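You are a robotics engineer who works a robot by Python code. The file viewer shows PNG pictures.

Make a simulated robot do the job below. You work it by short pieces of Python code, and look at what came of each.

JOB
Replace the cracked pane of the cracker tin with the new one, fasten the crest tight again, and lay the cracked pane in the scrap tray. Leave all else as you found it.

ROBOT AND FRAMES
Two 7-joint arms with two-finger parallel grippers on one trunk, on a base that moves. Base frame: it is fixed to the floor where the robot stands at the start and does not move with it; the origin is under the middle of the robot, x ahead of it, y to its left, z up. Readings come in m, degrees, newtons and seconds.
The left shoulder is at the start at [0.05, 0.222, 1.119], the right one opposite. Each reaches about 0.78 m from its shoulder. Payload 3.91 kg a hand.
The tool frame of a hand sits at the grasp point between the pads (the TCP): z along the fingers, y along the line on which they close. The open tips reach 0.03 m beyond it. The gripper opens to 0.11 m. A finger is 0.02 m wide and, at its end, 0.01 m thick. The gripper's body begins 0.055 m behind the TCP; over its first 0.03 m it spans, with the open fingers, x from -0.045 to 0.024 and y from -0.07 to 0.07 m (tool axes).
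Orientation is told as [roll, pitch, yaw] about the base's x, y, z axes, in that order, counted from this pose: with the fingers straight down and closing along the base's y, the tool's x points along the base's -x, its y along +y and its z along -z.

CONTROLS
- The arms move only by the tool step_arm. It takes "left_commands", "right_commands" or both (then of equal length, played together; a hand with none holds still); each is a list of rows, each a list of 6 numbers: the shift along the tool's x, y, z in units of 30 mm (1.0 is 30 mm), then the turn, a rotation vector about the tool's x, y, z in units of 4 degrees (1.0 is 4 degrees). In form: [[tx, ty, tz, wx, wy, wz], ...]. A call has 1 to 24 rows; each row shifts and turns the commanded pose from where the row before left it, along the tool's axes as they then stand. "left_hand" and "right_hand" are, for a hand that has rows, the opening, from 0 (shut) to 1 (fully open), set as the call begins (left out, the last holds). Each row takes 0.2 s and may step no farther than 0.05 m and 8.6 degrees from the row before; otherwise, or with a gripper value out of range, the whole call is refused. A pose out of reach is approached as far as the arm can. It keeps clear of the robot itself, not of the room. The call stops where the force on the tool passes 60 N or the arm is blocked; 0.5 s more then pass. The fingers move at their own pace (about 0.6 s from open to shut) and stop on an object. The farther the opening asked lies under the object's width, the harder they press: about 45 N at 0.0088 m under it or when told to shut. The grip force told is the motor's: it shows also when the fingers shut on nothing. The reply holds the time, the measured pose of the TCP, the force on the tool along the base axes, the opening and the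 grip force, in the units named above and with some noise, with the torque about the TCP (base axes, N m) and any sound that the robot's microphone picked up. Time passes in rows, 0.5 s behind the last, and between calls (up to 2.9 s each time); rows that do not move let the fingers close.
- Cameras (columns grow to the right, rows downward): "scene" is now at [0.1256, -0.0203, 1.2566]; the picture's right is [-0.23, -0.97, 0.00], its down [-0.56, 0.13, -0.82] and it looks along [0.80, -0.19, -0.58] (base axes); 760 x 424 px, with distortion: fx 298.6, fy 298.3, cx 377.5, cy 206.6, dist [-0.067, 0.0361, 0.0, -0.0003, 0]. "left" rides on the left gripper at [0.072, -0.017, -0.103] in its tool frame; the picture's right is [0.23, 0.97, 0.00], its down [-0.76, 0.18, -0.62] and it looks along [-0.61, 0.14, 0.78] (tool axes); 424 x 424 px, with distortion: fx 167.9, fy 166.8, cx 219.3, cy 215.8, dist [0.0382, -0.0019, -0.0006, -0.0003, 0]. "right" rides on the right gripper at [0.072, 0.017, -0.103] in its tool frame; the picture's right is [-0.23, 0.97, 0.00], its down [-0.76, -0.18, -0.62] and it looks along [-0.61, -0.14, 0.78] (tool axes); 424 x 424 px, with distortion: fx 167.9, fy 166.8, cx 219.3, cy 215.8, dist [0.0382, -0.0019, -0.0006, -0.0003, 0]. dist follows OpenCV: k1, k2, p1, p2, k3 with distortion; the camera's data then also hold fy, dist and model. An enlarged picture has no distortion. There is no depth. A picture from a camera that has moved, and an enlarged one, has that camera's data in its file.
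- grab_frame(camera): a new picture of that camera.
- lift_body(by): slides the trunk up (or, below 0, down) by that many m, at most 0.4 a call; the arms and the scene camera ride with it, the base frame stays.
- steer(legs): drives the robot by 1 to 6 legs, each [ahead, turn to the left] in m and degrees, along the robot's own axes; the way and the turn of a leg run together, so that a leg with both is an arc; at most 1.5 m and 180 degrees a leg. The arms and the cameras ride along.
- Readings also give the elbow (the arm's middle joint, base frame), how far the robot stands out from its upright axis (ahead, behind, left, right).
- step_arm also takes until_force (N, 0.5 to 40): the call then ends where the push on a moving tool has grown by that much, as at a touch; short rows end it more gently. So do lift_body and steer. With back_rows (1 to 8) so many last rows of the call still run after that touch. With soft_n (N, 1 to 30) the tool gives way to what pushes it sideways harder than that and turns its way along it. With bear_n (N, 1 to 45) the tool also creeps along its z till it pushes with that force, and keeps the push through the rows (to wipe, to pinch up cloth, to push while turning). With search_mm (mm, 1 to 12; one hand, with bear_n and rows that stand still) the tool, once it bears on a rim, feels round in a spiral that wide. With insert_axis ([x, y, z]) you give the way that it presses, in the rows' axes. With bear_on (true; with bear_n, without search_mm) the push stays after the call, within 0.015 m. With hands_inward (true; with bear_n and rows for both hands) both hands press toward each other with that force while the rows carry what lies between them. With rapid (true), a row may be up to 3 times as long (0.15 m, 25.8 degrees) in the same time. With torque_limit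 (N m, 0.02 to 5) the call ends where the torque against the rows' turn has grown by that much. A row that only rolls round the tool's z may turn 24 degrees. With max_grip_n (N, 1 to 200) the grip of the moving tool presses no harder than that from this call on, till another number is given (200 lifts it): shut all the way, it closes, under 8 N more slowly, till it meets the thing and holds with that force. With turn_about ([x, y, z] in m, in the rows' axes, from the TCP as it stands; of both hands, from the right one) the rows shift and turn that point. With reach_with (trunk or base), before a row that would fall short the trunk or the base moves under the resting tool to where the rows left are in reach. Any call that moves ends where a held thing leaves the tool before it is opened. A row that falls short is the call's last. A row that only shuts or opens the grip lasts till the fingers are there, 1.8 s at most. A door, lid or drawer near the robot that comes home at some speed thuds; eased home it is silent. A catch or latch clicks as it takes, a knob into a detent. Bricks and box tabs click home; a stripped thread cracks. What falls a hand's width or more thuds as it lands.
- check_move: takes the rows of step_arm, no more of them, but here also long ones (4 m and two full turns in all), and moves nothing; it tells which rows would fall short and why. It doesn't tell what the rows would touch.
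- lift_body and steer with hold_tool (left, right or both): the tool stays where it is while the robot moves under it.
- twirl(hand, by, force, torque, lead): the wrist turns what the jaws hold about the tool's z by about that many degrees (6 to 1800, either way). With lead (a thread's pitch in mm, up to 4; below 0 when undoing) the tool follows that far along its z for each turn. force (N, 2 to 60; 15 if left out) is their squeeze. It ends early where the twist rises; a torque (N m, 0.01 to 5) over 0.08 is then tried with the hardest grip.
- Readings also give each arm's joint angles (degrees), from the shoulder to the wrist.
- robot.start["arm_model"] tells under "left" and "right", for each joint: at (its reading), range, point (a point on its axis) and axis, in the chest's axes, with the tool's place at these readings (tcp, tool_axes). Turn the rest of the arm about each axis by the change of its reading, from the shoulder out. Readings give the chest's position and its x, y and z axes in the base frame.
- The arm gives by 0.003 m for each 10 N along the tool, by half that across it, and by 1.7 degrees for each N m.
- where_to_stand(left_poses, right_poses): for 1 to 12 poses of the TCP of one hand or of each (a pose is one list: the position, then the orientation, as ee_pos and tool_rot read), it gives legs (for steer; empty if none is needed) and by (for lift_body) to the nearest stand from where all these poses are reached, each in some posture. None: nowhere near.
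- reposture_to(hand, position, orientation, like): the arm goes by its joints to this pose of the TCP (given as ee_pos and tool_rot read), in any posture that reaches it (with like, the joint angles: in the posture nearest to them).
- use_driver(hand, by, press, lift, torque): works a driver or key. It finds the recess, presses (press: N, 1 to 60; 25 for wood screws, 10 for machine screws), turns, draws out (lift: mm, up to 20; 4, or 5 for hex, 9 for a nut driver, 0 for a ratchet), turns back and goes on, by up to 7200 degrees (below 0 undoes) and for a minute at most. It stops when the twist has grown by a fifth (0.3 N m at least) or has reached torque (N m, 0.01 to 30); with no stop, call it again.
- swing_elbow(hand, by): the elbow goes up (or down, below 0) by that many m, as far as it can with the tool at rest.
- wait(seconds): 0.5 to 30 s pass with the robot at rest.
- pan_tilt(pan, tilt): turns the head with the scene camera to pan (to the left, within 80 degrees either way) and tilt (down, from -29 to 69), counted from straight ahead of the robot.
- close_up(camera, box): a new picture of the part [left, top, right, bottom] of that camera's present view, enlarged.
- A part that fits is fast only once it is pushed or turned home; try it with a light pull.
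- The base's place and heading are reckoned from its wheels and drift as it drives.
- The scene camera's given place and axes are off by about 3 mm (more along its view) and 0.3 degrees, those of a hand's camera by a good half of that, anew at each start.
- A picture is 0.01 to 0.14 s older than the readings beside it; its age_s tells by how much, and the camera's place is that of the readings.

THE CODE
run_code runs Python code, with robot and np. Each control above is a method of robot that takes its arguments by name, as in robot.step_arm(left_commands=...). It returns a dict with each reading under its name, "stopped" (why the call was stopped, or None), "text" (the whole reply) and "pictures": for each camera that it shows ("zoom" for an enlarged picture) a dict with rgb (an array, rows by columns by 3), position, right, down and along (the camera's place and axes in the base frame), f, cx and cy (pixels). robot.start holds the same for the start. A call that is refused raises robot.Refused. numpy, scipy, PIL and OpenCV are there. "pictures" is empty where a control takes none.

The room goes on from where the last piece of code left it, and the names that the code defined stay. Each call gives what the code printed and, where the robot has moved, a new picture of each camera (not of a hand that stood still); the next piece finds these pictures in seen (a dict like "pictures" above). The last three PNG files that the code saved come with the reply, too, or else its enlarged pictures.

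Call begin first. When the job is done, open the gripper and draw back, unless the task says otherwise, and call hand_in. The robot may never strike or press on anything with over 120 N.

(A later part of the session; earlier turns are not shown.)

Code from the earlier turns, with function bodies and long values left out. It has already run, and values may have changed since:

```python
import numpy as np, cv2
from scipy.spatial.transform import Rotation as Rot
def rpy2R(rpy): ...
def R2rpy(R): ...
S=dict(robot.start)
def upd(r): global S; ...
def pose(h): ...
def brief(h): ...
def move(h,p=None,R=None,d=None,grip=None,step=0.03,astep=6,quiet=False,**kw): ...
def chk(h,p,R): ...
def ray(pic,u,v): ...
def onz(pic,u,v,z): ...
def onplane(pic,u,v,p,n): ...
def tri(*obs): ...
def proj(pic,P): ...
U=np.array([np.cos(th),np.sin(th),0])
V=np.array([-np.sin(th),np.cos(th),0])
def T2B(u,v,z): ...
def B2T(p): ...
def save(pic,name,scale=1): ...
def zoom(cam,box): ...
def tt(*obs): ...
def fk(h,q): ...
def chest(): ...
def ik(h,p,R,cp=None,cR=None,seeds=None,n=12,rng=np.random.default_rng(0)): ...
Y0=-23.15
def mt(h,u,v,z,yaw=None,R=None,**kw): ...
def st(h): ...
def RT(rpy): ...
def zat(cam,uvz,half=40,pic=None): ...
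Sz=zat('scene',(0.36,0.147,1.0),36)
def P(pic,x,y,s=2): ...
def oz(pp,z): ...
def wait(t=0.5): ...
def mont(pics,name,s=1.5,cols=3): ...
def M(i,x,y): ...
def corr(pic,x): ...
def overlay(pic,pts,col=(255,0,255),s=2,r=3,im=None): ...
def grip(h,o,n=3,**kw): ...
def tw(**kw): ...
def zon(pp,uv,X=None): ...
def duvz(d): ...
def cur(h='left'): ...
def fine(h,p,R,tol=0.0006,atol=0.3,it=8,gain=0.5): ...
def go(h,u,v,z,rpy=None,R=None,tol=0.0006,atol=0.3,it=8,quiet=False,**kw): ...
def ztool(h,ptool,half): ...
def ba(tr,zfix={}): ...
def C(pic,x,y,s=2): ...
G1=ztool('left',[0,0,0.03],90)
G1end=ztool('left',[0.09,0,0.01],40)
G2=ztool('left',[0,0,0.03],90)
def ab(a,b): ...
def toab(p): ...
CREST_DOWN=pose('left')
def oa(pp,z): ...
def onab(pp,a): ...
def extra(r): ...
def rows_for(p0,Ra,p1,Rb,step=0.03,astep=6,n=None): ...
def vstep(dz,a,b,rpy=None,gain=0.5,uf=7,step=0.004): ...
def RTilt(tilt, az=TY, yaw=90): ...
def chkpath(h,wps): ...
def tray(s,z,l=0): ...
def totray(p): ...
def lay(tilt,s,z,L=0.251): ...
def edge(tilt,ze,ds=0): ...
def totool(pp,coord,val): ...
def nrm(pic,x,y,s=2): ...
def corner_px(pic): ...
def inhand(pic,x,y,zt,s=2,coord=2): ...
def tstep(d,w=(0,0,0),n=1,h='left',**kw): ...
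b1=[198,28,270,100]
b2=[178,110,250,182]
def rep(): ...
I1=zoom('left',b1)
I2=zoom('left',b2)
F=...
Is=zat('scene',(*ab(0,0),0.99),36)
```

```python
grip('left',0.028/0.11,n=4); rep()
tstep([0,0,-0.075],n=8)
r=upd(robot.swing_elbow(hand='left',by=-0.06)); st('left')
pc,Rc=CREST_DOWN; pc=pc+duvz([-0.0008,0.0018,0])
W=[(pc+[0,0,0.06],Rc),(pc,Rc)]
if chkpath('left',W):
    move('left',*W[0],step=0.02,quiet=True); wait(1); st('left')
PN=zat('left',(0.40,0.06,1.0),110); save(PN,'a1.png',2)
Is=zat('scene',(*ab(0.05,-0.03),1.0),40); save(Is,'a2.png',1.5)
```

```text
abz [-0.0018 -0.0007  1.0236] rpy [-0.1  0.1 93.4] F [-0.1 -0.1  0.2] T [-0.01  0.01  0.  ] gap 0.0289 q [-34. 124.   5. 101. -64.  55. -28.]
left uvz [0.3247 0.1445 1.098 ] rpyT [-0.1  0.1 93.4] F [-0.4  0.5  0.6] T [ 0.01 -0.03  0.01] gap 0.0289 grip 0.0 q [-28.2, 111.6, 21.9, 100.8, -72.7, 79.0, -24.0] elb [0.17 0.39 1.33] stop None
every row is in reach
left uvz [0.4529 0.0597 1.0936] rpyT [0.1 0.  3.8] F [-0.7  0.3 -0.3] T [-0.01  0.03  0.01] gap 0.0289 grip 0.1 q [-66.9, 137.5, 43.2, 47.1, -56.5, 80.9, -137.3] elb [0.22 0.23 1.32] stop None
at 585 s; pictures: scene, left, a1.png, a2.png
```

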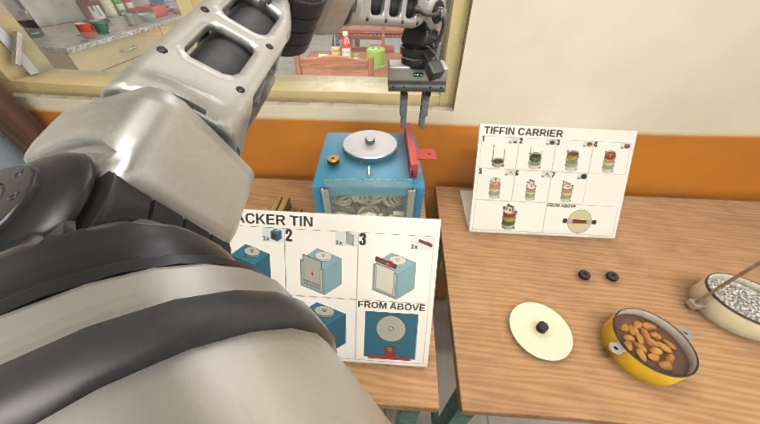

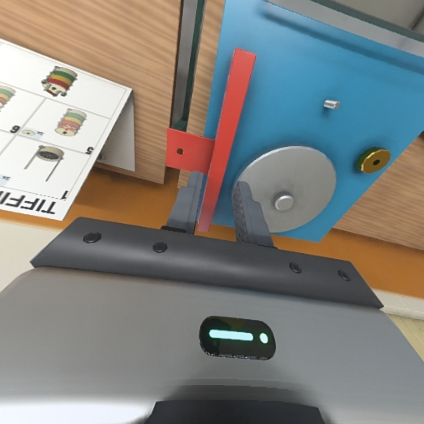

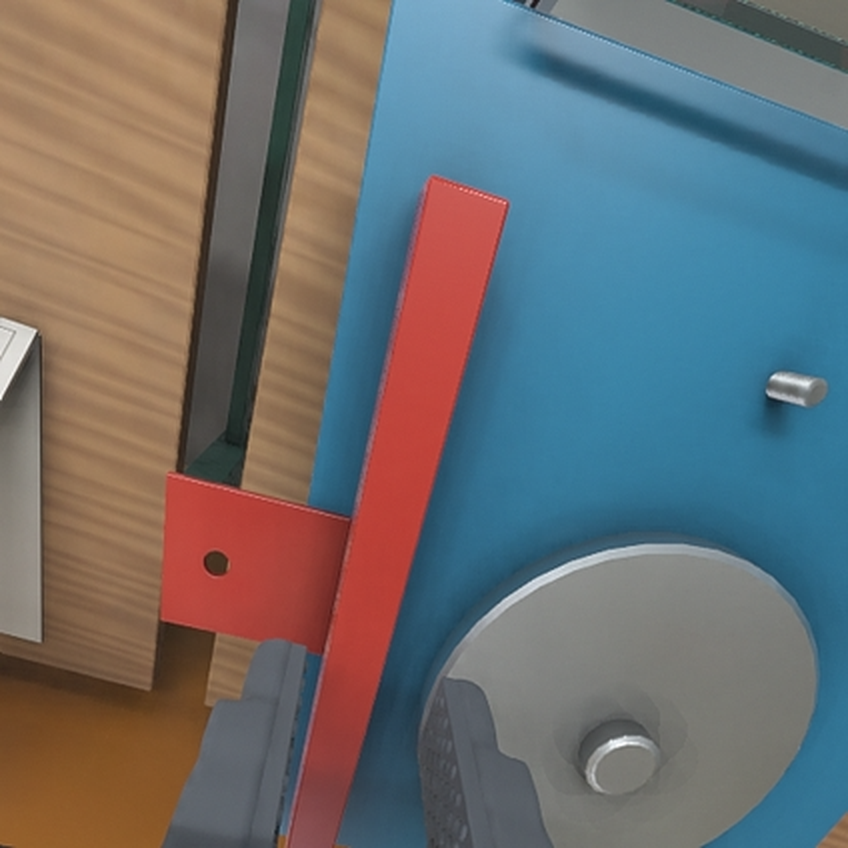

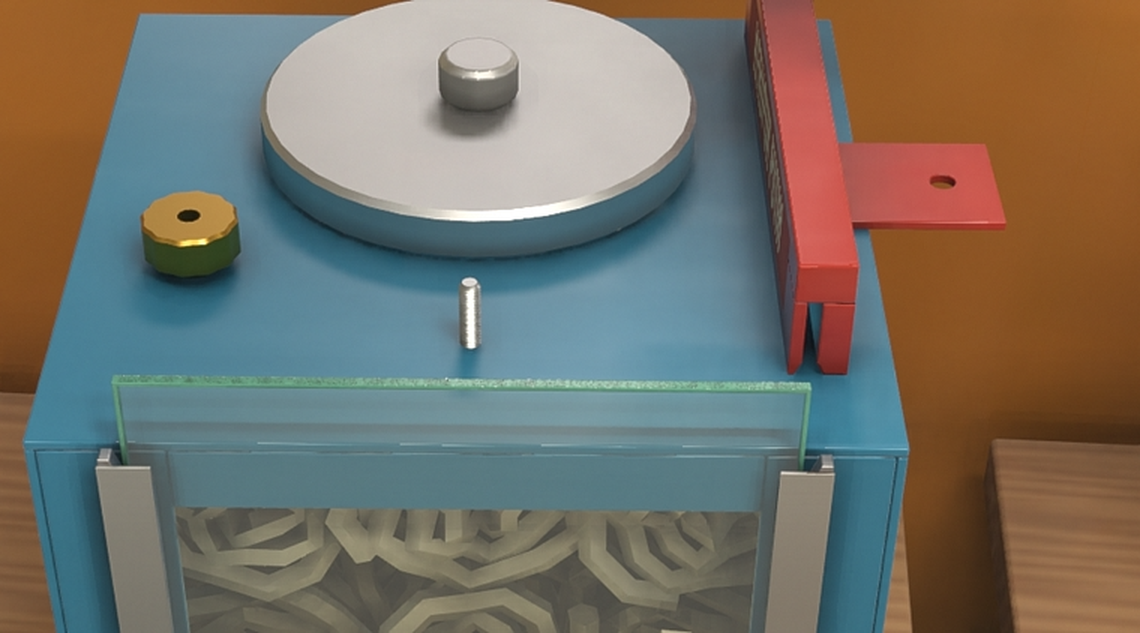

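```python
move('left',T2B(0.34,0.20,1.17),RT([0,0,40]),step=0.02,quiet=True); st('left')
r=upd(robot.reposture_to(hand='left',position=[float(x) for x in T2B(0.34,0.20,1.17)],orientation=[0,0,Y0+40],like=[120,82,-105,95,-85,105,-80])); st('left')
W=[(pc+[0,0,0.06],Rc),(pc,Rc)]
if chkpath('left',W):
    move('left',*W[0],step=0.02,quiet=True,grip=0.028/0.11); wait(1); st('left')
    move('left',pc+[0,0,0.03],Rc,step=0.01,quiet=True); wait(1); st('left')
    bC=[135,5,315,185]
    Q1=zoom('left',[130,100,310,280]); Q2=zoom('left',[200,0,310,110]); mont([Q1,Q2],'a1.png',2,2)
```

```text
left uvz [0.3419 0.2015 1.1696] rpyT [-0.1  0.1 39.8] F [-0.5 -1.   0.4] T [ 0.01 -0.02 -0.03] gap 0.0289 grip 0.0 q [-12.1, 104.8, 20.8, 94.5, -74.7, 96.8, -86.2] elb [0.16 0.42 1.32] stop None
left uvz [0.3398 0.1992 1.1731] rpyT [-0.   0.3 40.2] F [-0.2  0.2  1.1] T [-0.01  0.02  0.  ] gap 0.0289 grip 0.2 q [115.1, 83.1, -94.9, 94.5, -84.9, 109.5, -83.5] elb [0.17 0.41 1.26] stop None
every row is in reach
left uvz [0.4556 0.0607 1.0969] rpyT [0.2 0.1 3.5] F [-0.7  0.3 -0.9] T [0.01 0.01 0.  ] gap 0.0289 grip 0.1 q [100.3, 47.1, -103.1, 45.5, -81.3, 91.1, -134.6] elb [0.23 0.24 1.28] stop None
left uvz [0.4557 0.0617 1.0603] rpyT [0.2 0.1 3.5] F [-0.9 -0.6  0.3] T [-0.01 -0.01  0.01] gap 0.0289 grip 0.0 q [96.5, 47.7, -103.0, 46.8, -81.3, 87.2, -134.0] elb [0.23 0.24 1.26] stop None
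at 599 s; pictures: scene, left, a1.png
```

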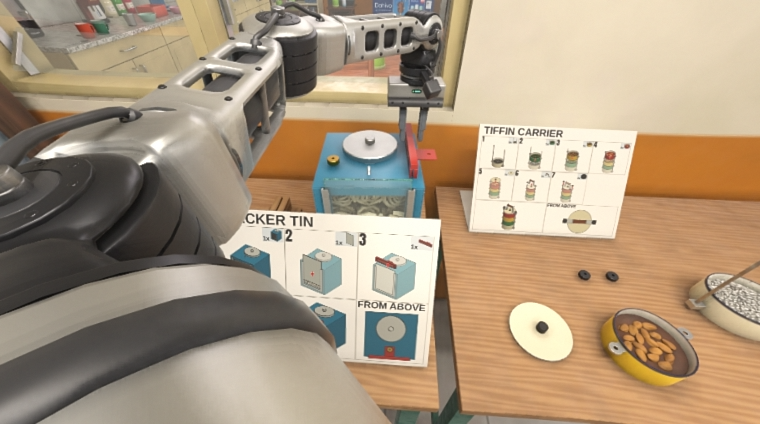

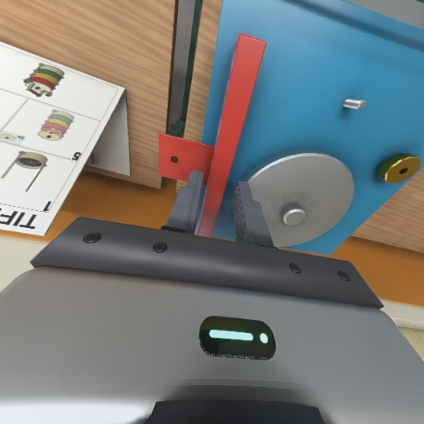

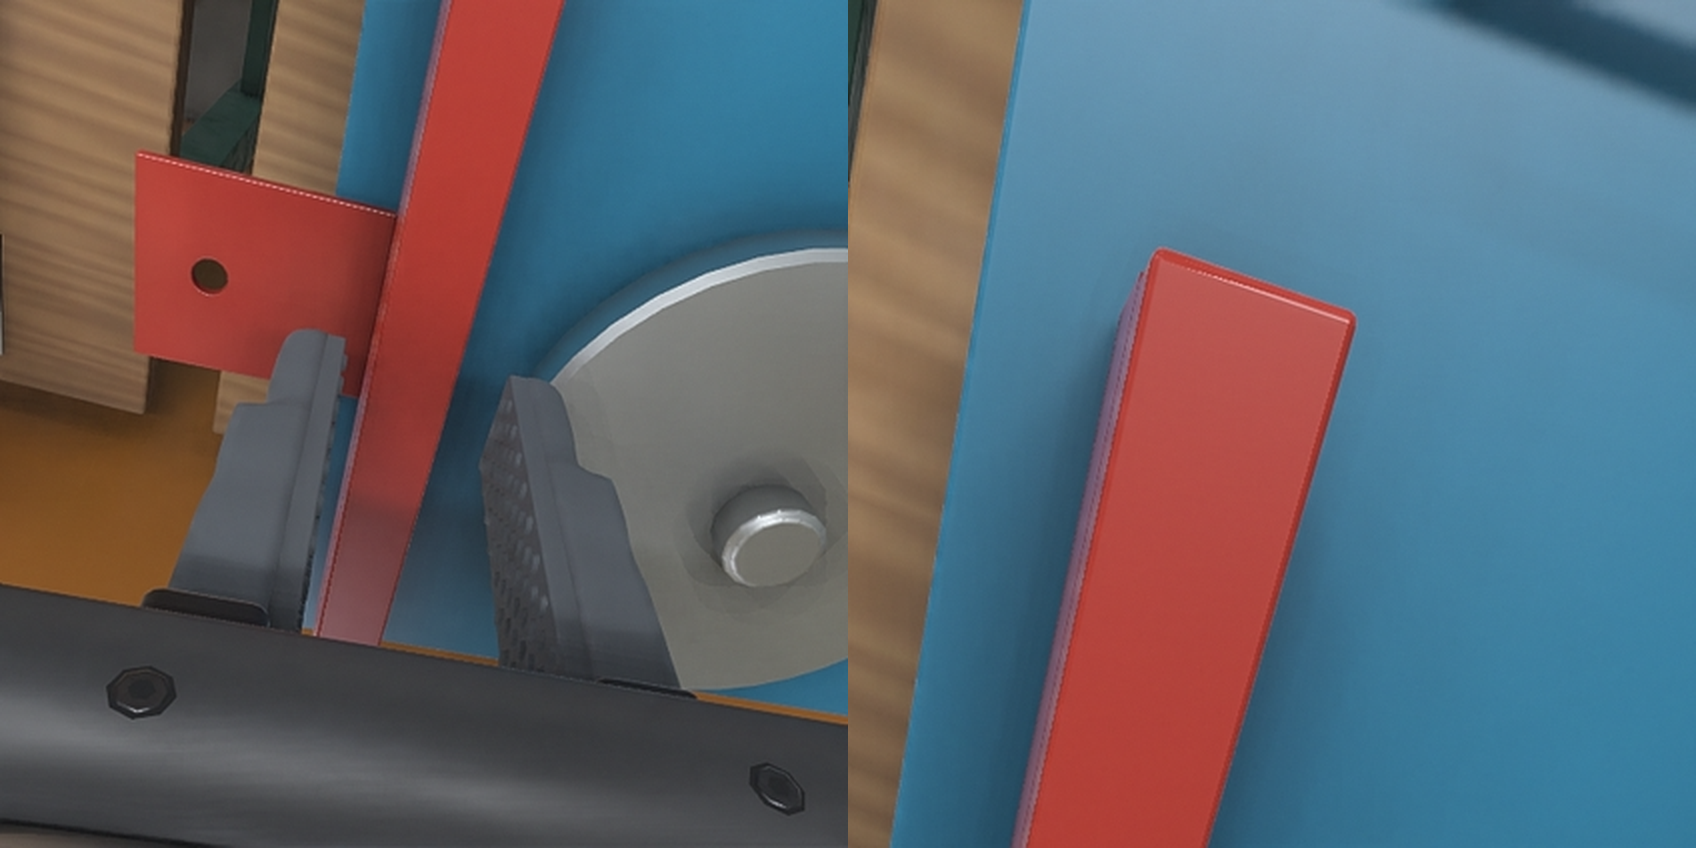

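```python
ref=[inhand(G2,*q,0.040) for q in [(102,196),(104,420),(189,337)]]; print('ref',ref,np.linalg.norm(ref[0]-ref[1]))
for zt in [0.067,0.069,0.071]:
    now=[inhand(Q1,*q,zt) for q in [(137,151),(135,351),(209,276)]]; print(zt,now,np.linalg.norm(now[0]-now[1]))
print('bar',[inhand(Q2,x-848,y,0.036) for x,y in [(1158,247),(1357,314)]],[inhand(Q1,*q,0.036) for q in [(319,636),(380,645)]])
save(G1end,'a1.png',2)
```

```text
ref [array([ 0.0234, -0.0614,  0.04  ]), array([-0.021 , -0.0618,  0.04  ]), array([ 0.0011, -0.0457,  0.04  ])] 0.04439745207362682
0.067 [array([ 0.0222, -0.0622,  0.067 ]), array([-0.0216, -0.0621,  0.067 ]), array([ 0.0001, -0.0466,  0.067 ])] 0.04376275125485773
0.069 [array([ 0.0216, -0.0627,  0.069 ]), array([-0.0226, -0.0627,  0.069 ]), array([-0.0007, -0.0469,  0.069 ])] 0.044270942291553095
0.071 [array([ 0.0211, -0.0633,  0.071 ]), array([-0.0237, -0.0632,  0.071 ]), array([-0.0015, -0.0473,  0.071 ])] 0.04477913332824845
bar [array([ 0.0936, -0.0088,  0.036 ]), array([0.0937, 0.0069, 0.036 ])] [array([-0.0726, -0.0082,  0.036 ]), array([-0.0722,  0.0073,  0.036 ])]
at 599 s; pictures: a1.png
```

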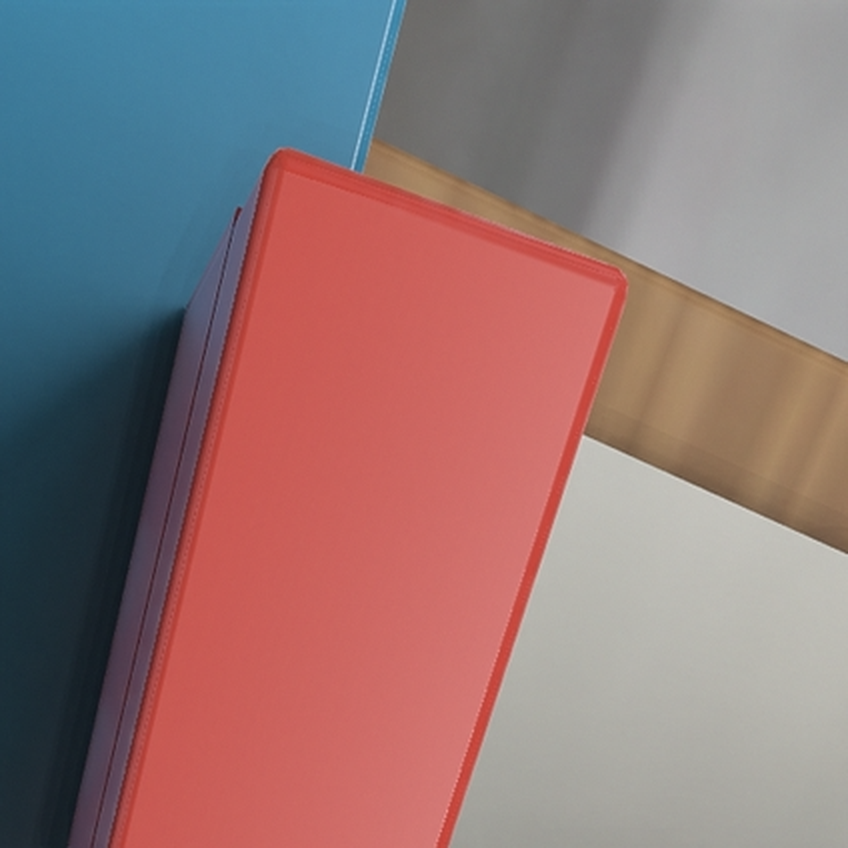

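```python
print('ref end',inhand(G1end,280,146,0.007),inhand(G1end,629,272,0.007))
r=tstep([-0.0015,-0.0012,0],n=1)
r=tstep([0,0,0.0285],n=8,until_force=4); rep()
Q1=zoom('left',[130,100,310,280]); Q2=zoom('left',[220,0,300,80]); mont([Q1,Q2],'a1.png',2,2)
```

```text
ref end [ 0.0946 -0.0074  0.007 ] [0.0946 0.0081 0.007 ]
abz [ 0.1272 -0.0936  1.0324] rpy [0.2 0.1 3.5] F [-0.3  0.1  0.3] T [ 0.01 -0.01  0.04] gap 0.0289 q [  93.   47. -103.   45.  -81.   84. -135.]
at 602 s; pictures: scene, left, a1.png
```

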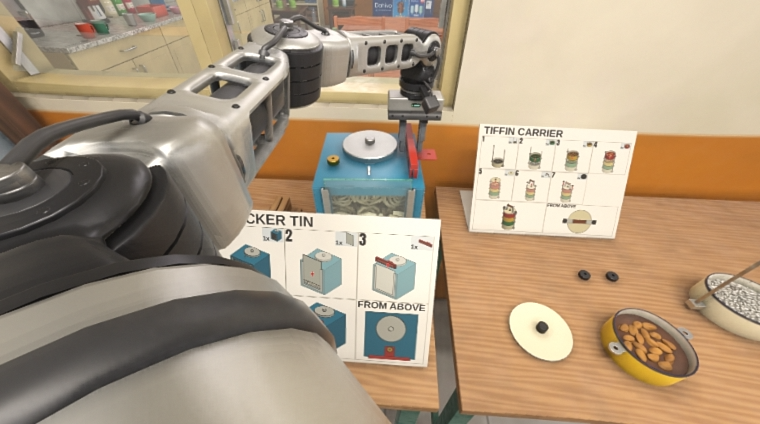

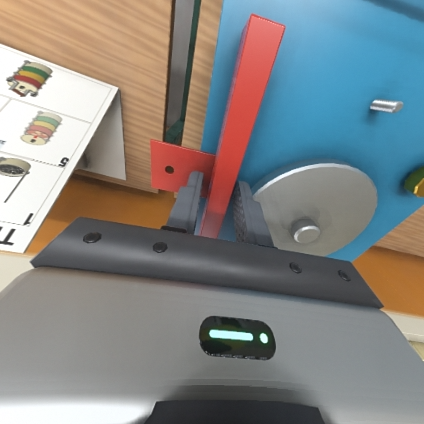

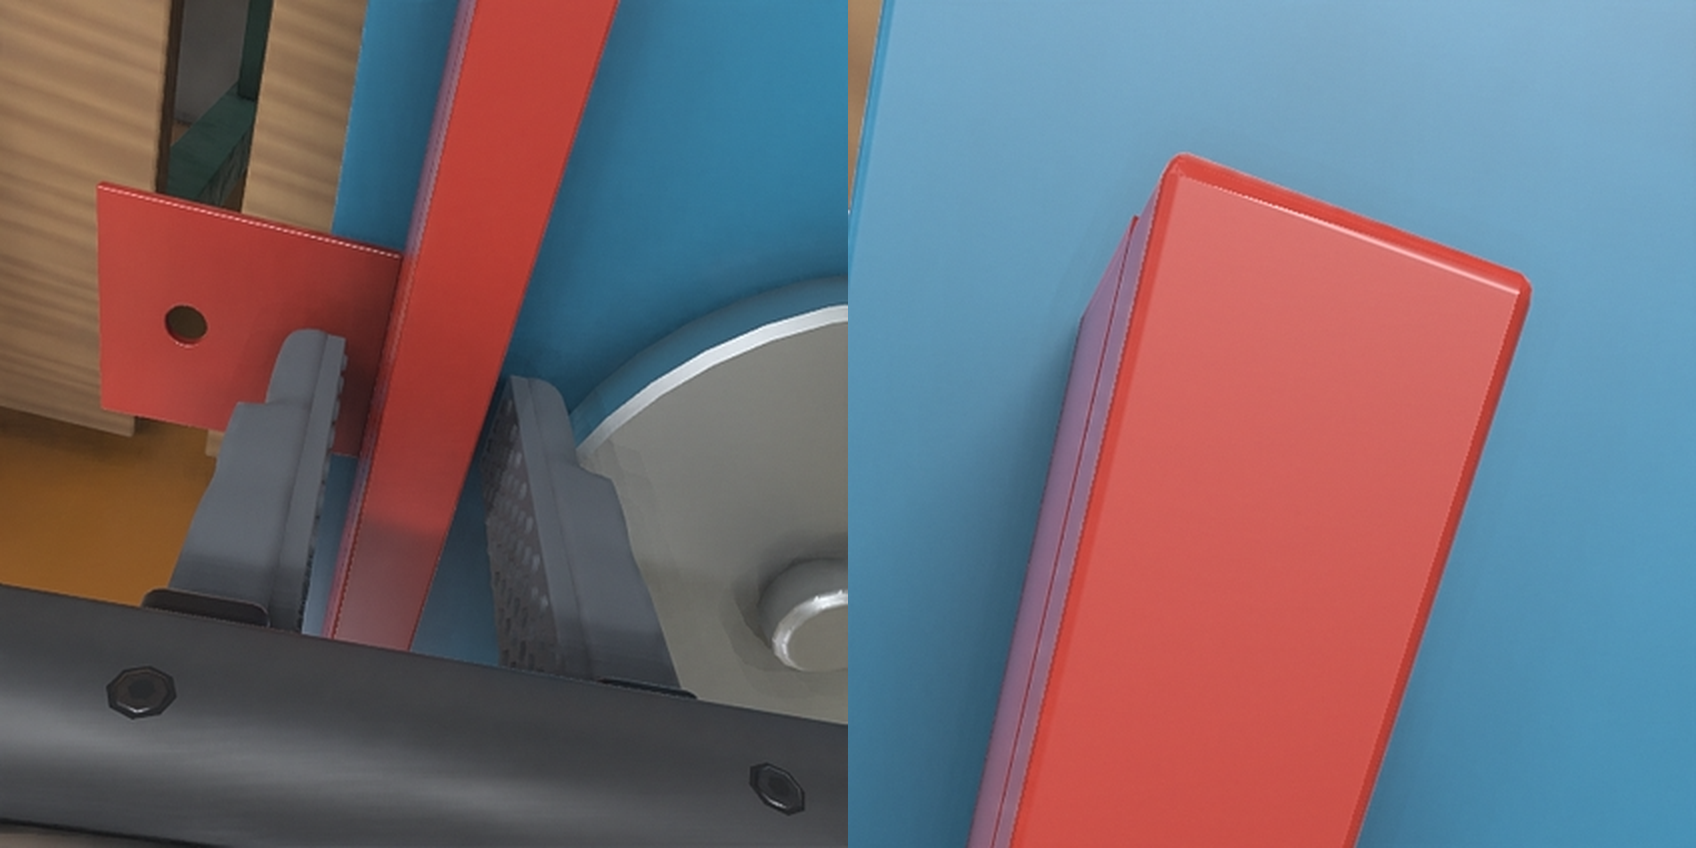

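```python
grip('left',0.0,n=6,max_grip_n=40); rep()
r=tstep([0,0,-0.065],n=10); rep()
W=[(T2B(*ab(0.05,-0.04),1.10),RT([0,0,50])),(T2B(*ab(-0.0005,0.0013),1.09),RT([0,0,93.4]))]
if chkpath('left',W):
    for w in W: move('left',*w,step=0.015,astep=4,quiet=True)
    wait(1)
    move('left',T2B(*ab(-0.0005,0.0013),1.063),RT([0,0,93.4]),step=0.005,quiet=True,until_force=4); rep()
Q1=zoom('left',[130,100,310,280]); Q2=zoom('left',[220,0,300,80]); Q3=zoom('left',[135,135,207,207]); mont([Q3,Q2],'a1.png',2,2)
Is=zat('scene',(*ab(0,0),1.01),36); save(Is,'a2.png',1.5)
```

```text
abz [ 0.1273 -0.0934  1.0325] rpy [-0.1  0.   3.4] F [-0.1 -0.2  0.4] T [ 0.04  0.16 -0.03] gap 0.0155 q [  93.   47. -103.   46.  -81.   84. -135.]
abz [ 0.1271 -0.0932  1.0962] rpy [-0.1  0.   3.4] F [-0.1  0.3 -1.1] T [-0.01 -0.03 -0.01] gap 0.0155 q [ 100.   47. -102.   46.  -82.   92. -134.]
every row is in reach
abz [0.0015 0.0016 1.0634] rpy [-0.2  0.  93.2] F [ 0.3 -0.1 -0.9] T [0. 0. 0.] gap 0.0155 q [ 104.   80. -104.  101.  -88.   89.  -22.]
at 617 s; pictures: scene, left, a1.png, a2.png
```

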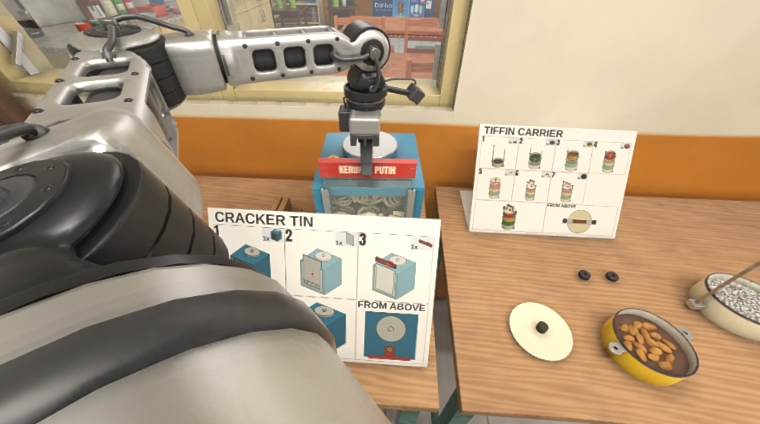

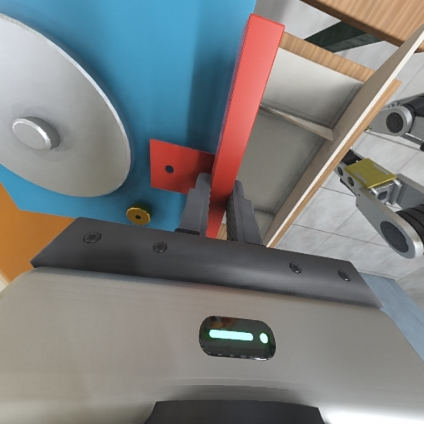

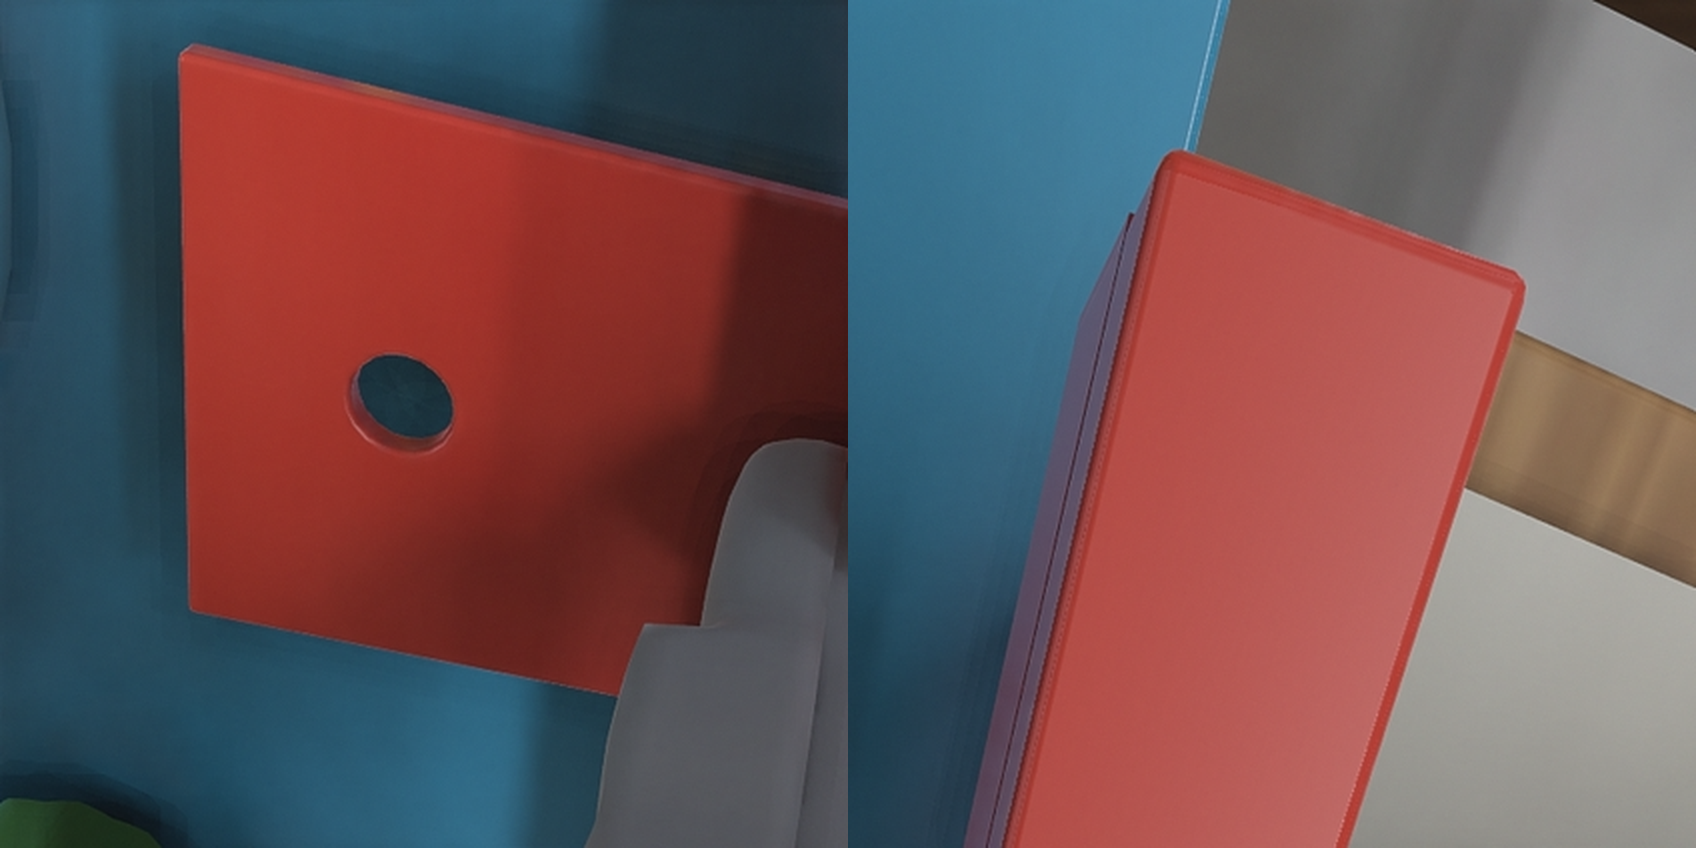

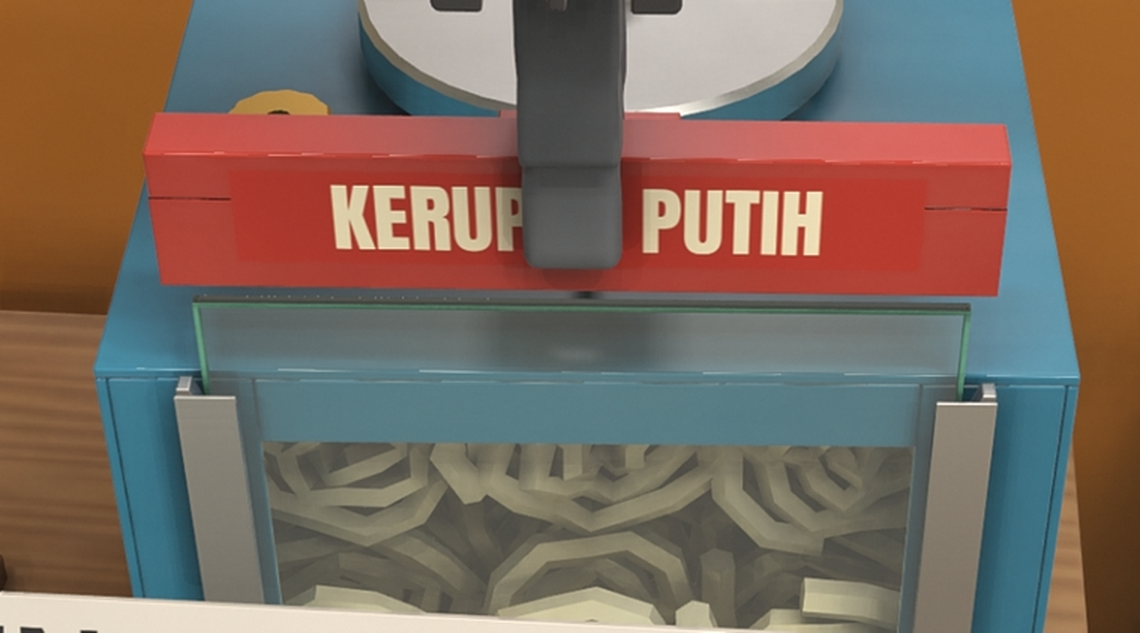

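```python
print('ref edge',inhand(G1end,406,1,0.0432),inhand(G1end,365,172,0.0432))
print('now edge',inhand(Q2,1229-848,1,0.0732),inhand(Q2,1196-848,152,0.0732))
print('crest end now',inhand(Q2,1176-848,148,0.007),inhand(Q2,1527-848,275,0.007),'hole',inhand(Q3,400,403,0.040))
for nme,im,q in [('now',Is,[(163,285),(997,296),(174,394),(997,403)]),('ref',Sz,[(182,441),(996,451),(175,448),(1001,456)])]:
    o=[onab(P(im,*q[i],1.5),-0.0082) for i in range(4)]; print(nme,o,(o[0][1]+o[1][1]-o[2][1]-o[3][1])/2)
Q4=zoom('left',[150,0,290,140]); save(Q4,'a1.png',2)
```

```text
ref edge [0.1083 0.     0.0432] [0.1022 0.0002 0.0432]
now edge [ 0.1159 -0.0013  0.0732] [ 0.1094 -0.0011  0.0732]
crest end now [ 0.0954 -0.0074  0.007 ] [0.0954 0.0081 0.007 ] hole [ 0.0012 -0.0457  0.04  ]
now [array([-0.0082,  0.0913,  1.0263]), array([-0.0082, -0.0933,  1.0241]), array([-0.0082,  0.0928,  0.9954]), array([-0.0082, -0.0959,  0.9937])] 0.0005496350975474351
ref [array([-0.0082,  0.0888,  0.9967]), array([-0.0082, -0.0966,  0.9943]), array([-0.0082,  0.0907,  0.9946]), array([-0.0082, -0.0979,  0.9929])] -0.00029435278889748673
at 617 s; pictures: a1.png
```

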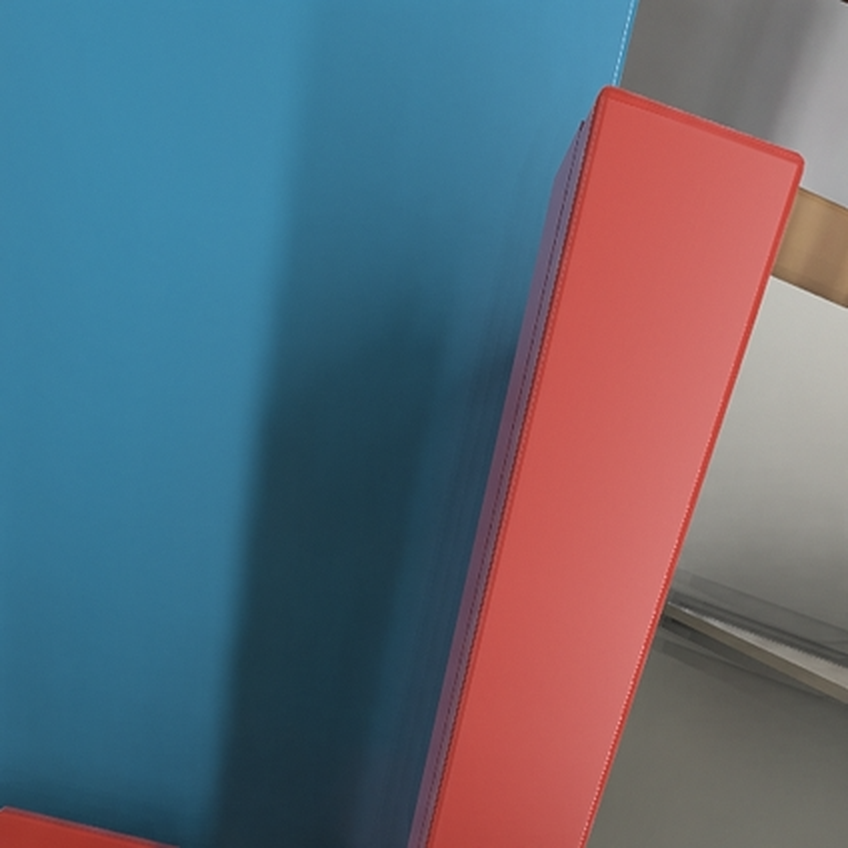

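```python
tstep([0.0007,-0.0011,0.002],w=[0,0,-0.1],n=1); wait(0.5)
r=tstep([0,0,0.0075],n=8,until_force=2.5); rep()
Q2=zoom('left',[220,0,300,80]); Q3=zoom('left',[135,135,207,207]); mont([Q3,Q2],'a1.png',2,2)
Is=zat('scene',(*ab(0,0),1.01),36); save(Is,'a2.png',1.5)
```

```text
abz [ 0.0024 -0.0004  1.0541] rpy [-0.2  0.  93.1] F [ 0.1  0.  -1.1] T [-0.01  0.01  0.04] gap 0.0155 q [ 103.   80. -104.  101.  -88.   88.  -22.]
at 621 s; pictures: scene, left, a1.png, a2.png
```

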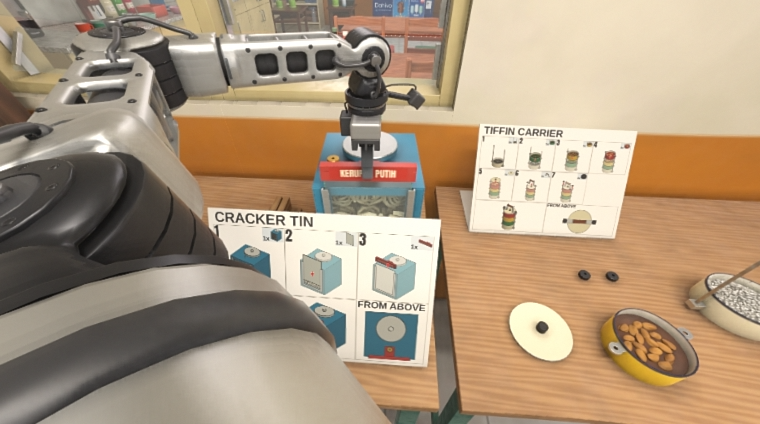

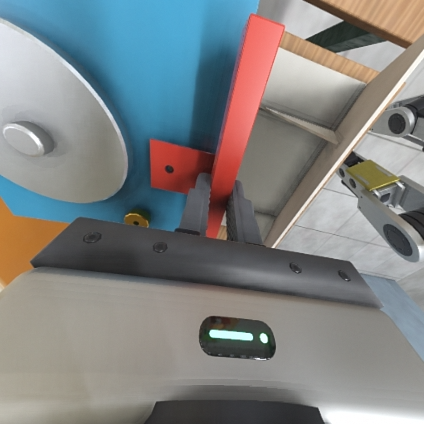

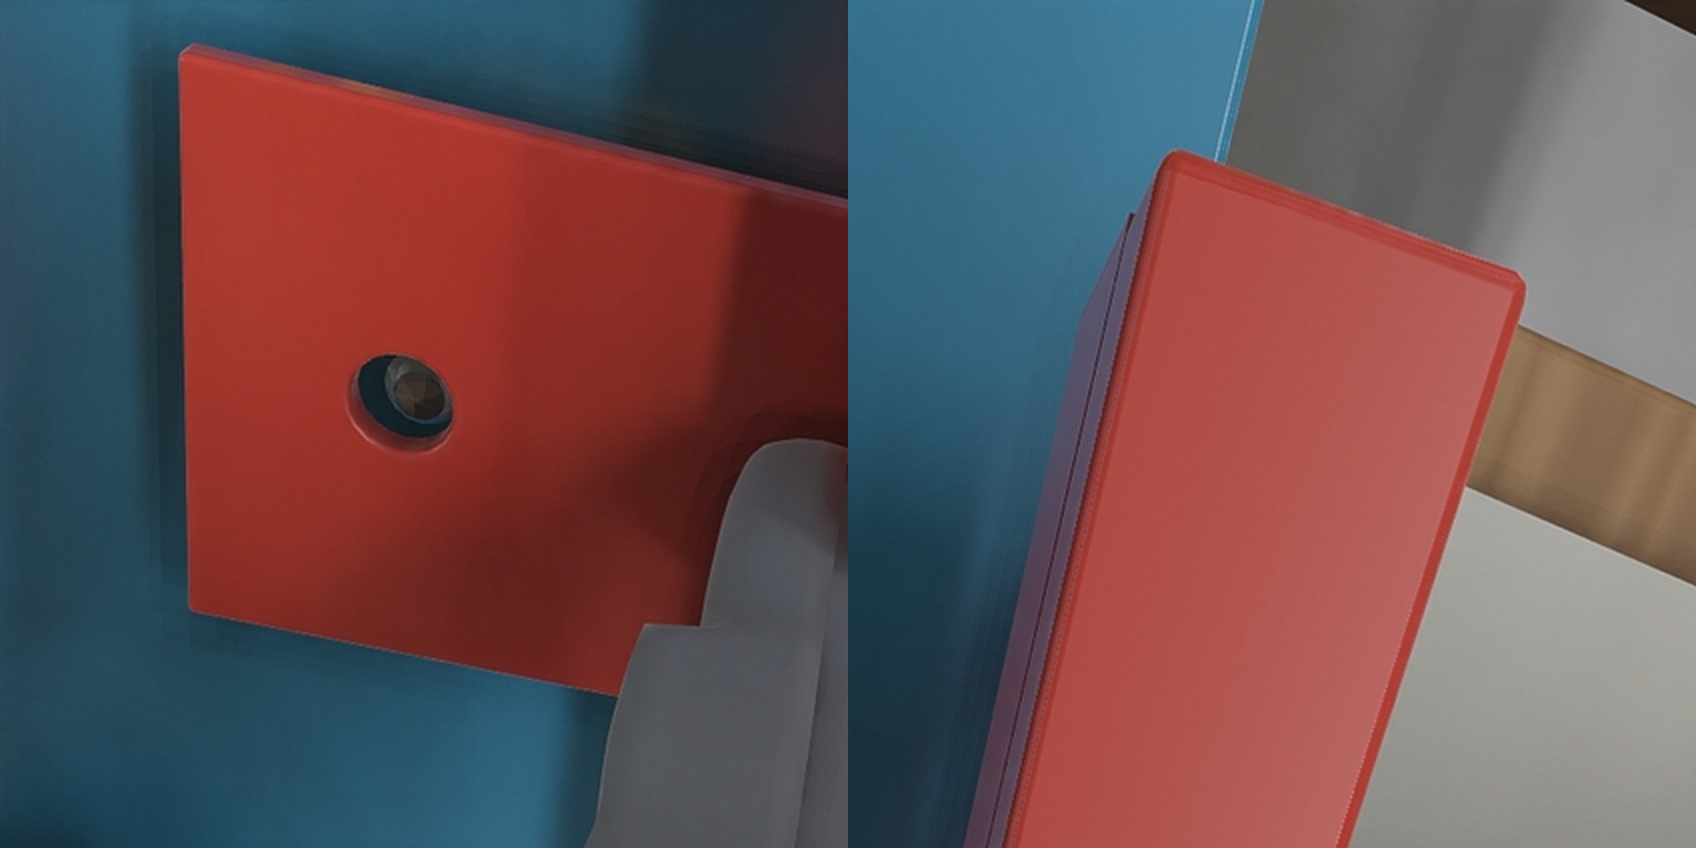

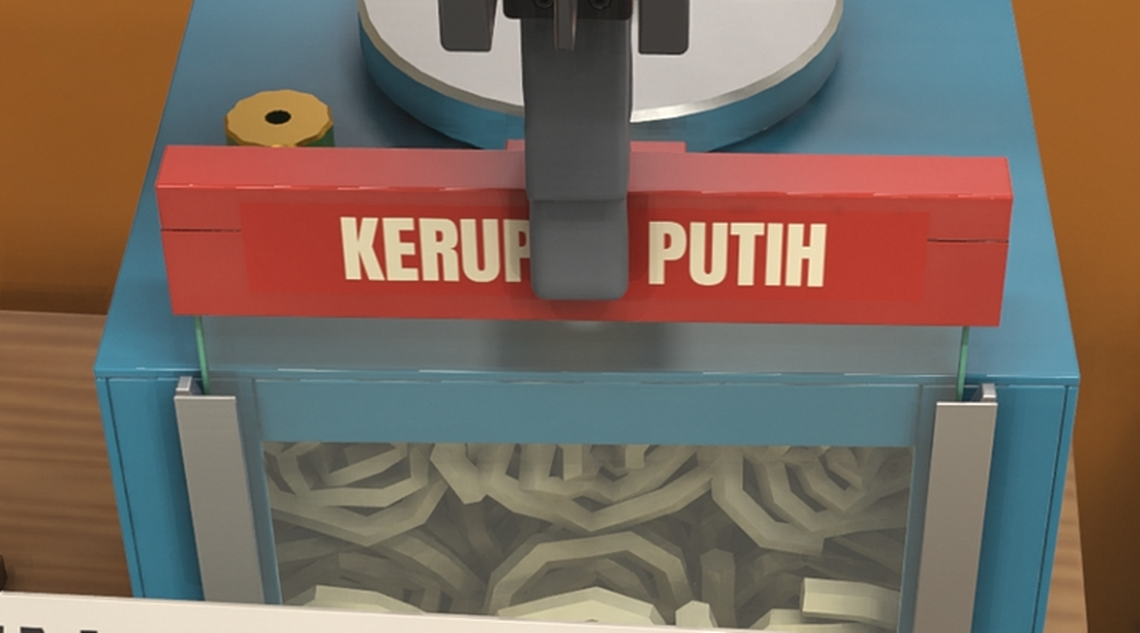

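```python
print('stud now',inhand(Q3,421,395,0.0432),'ref',inhand(G1,160,377,0.0226),'hole',inhand(Q3,400,403,0.040))
print('now edge',inhand(Q2,1264-848,1,0.0638),inhand(Q2,1227-848,163,0.0638))
```

```text
stud now [ 0.0007 -0.0448  0.0432] ref [ 0.0012 -0.0459  0.0226] hole [ 0.0012 -0.0457  0.04  ]
now edge [ 0.114  -0.      0.0638] [0.1075 0.0001 0.0638]
at 621 s; pictures: none, as the robot has not moved
```

```python
tstep([-0.0002,0.0009,0.001],w=[0,0,-0.4],n=1); rep()
r=tstep([0,0,0.008],n=8,until_force=3); rep()
Q2=zoom('left',[220,0,300,80]); Q3=zoom('left',[135,135,207,207]); mont([Q3,Q2],'a1.png',2,2)
if not r['stopped']:
    r=tstep([0,0,0.016],n=16,until_force=3); rep()
Q3b=zoom('left',[135,135,207,207]); save(Q3b,'a3.png',2)
Is=zat('scene',(*ab(0,0),1.0),36); save(Is,'a2.png',1.5)
```

```text
abz [-0.0003  0.0017  1.0525] rpy [-0.1  0.  93.6] F [-0.1 -0.1 -1. ] T [-0.01 -0.04 -0.02] gap 0.0155 q [ 103.   80. -104.  101.  -88.   88.  -22.]
abz [-0.0002  0.0016  1.0445] rpy [-0.1  0.  93.6] F [ 0.   0.2 -0.9] T [-0.02 -0.03  0.01] gap 0.0155 q [ 102.   80. -105.  101.  -89.   86.  -21.]
{'stopped in row 15 (left hand)': "the force on the tool changed by as much as was asked; the commanded pose now lies on the row's line, as far along as the tool got"}
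abz [-0.0003  0.0017  1.0339] rpy [-0.1  0.  93.6] F [ 0.2 -0.1 -1.2] T [-0.01 -0.02  0.03] gap 0.0155 q [ 100.   80. -105.  101.  -89.   85.  -21.]
at 630 s; pictures: scene, left, a1.png, a3.png, a2.png
```

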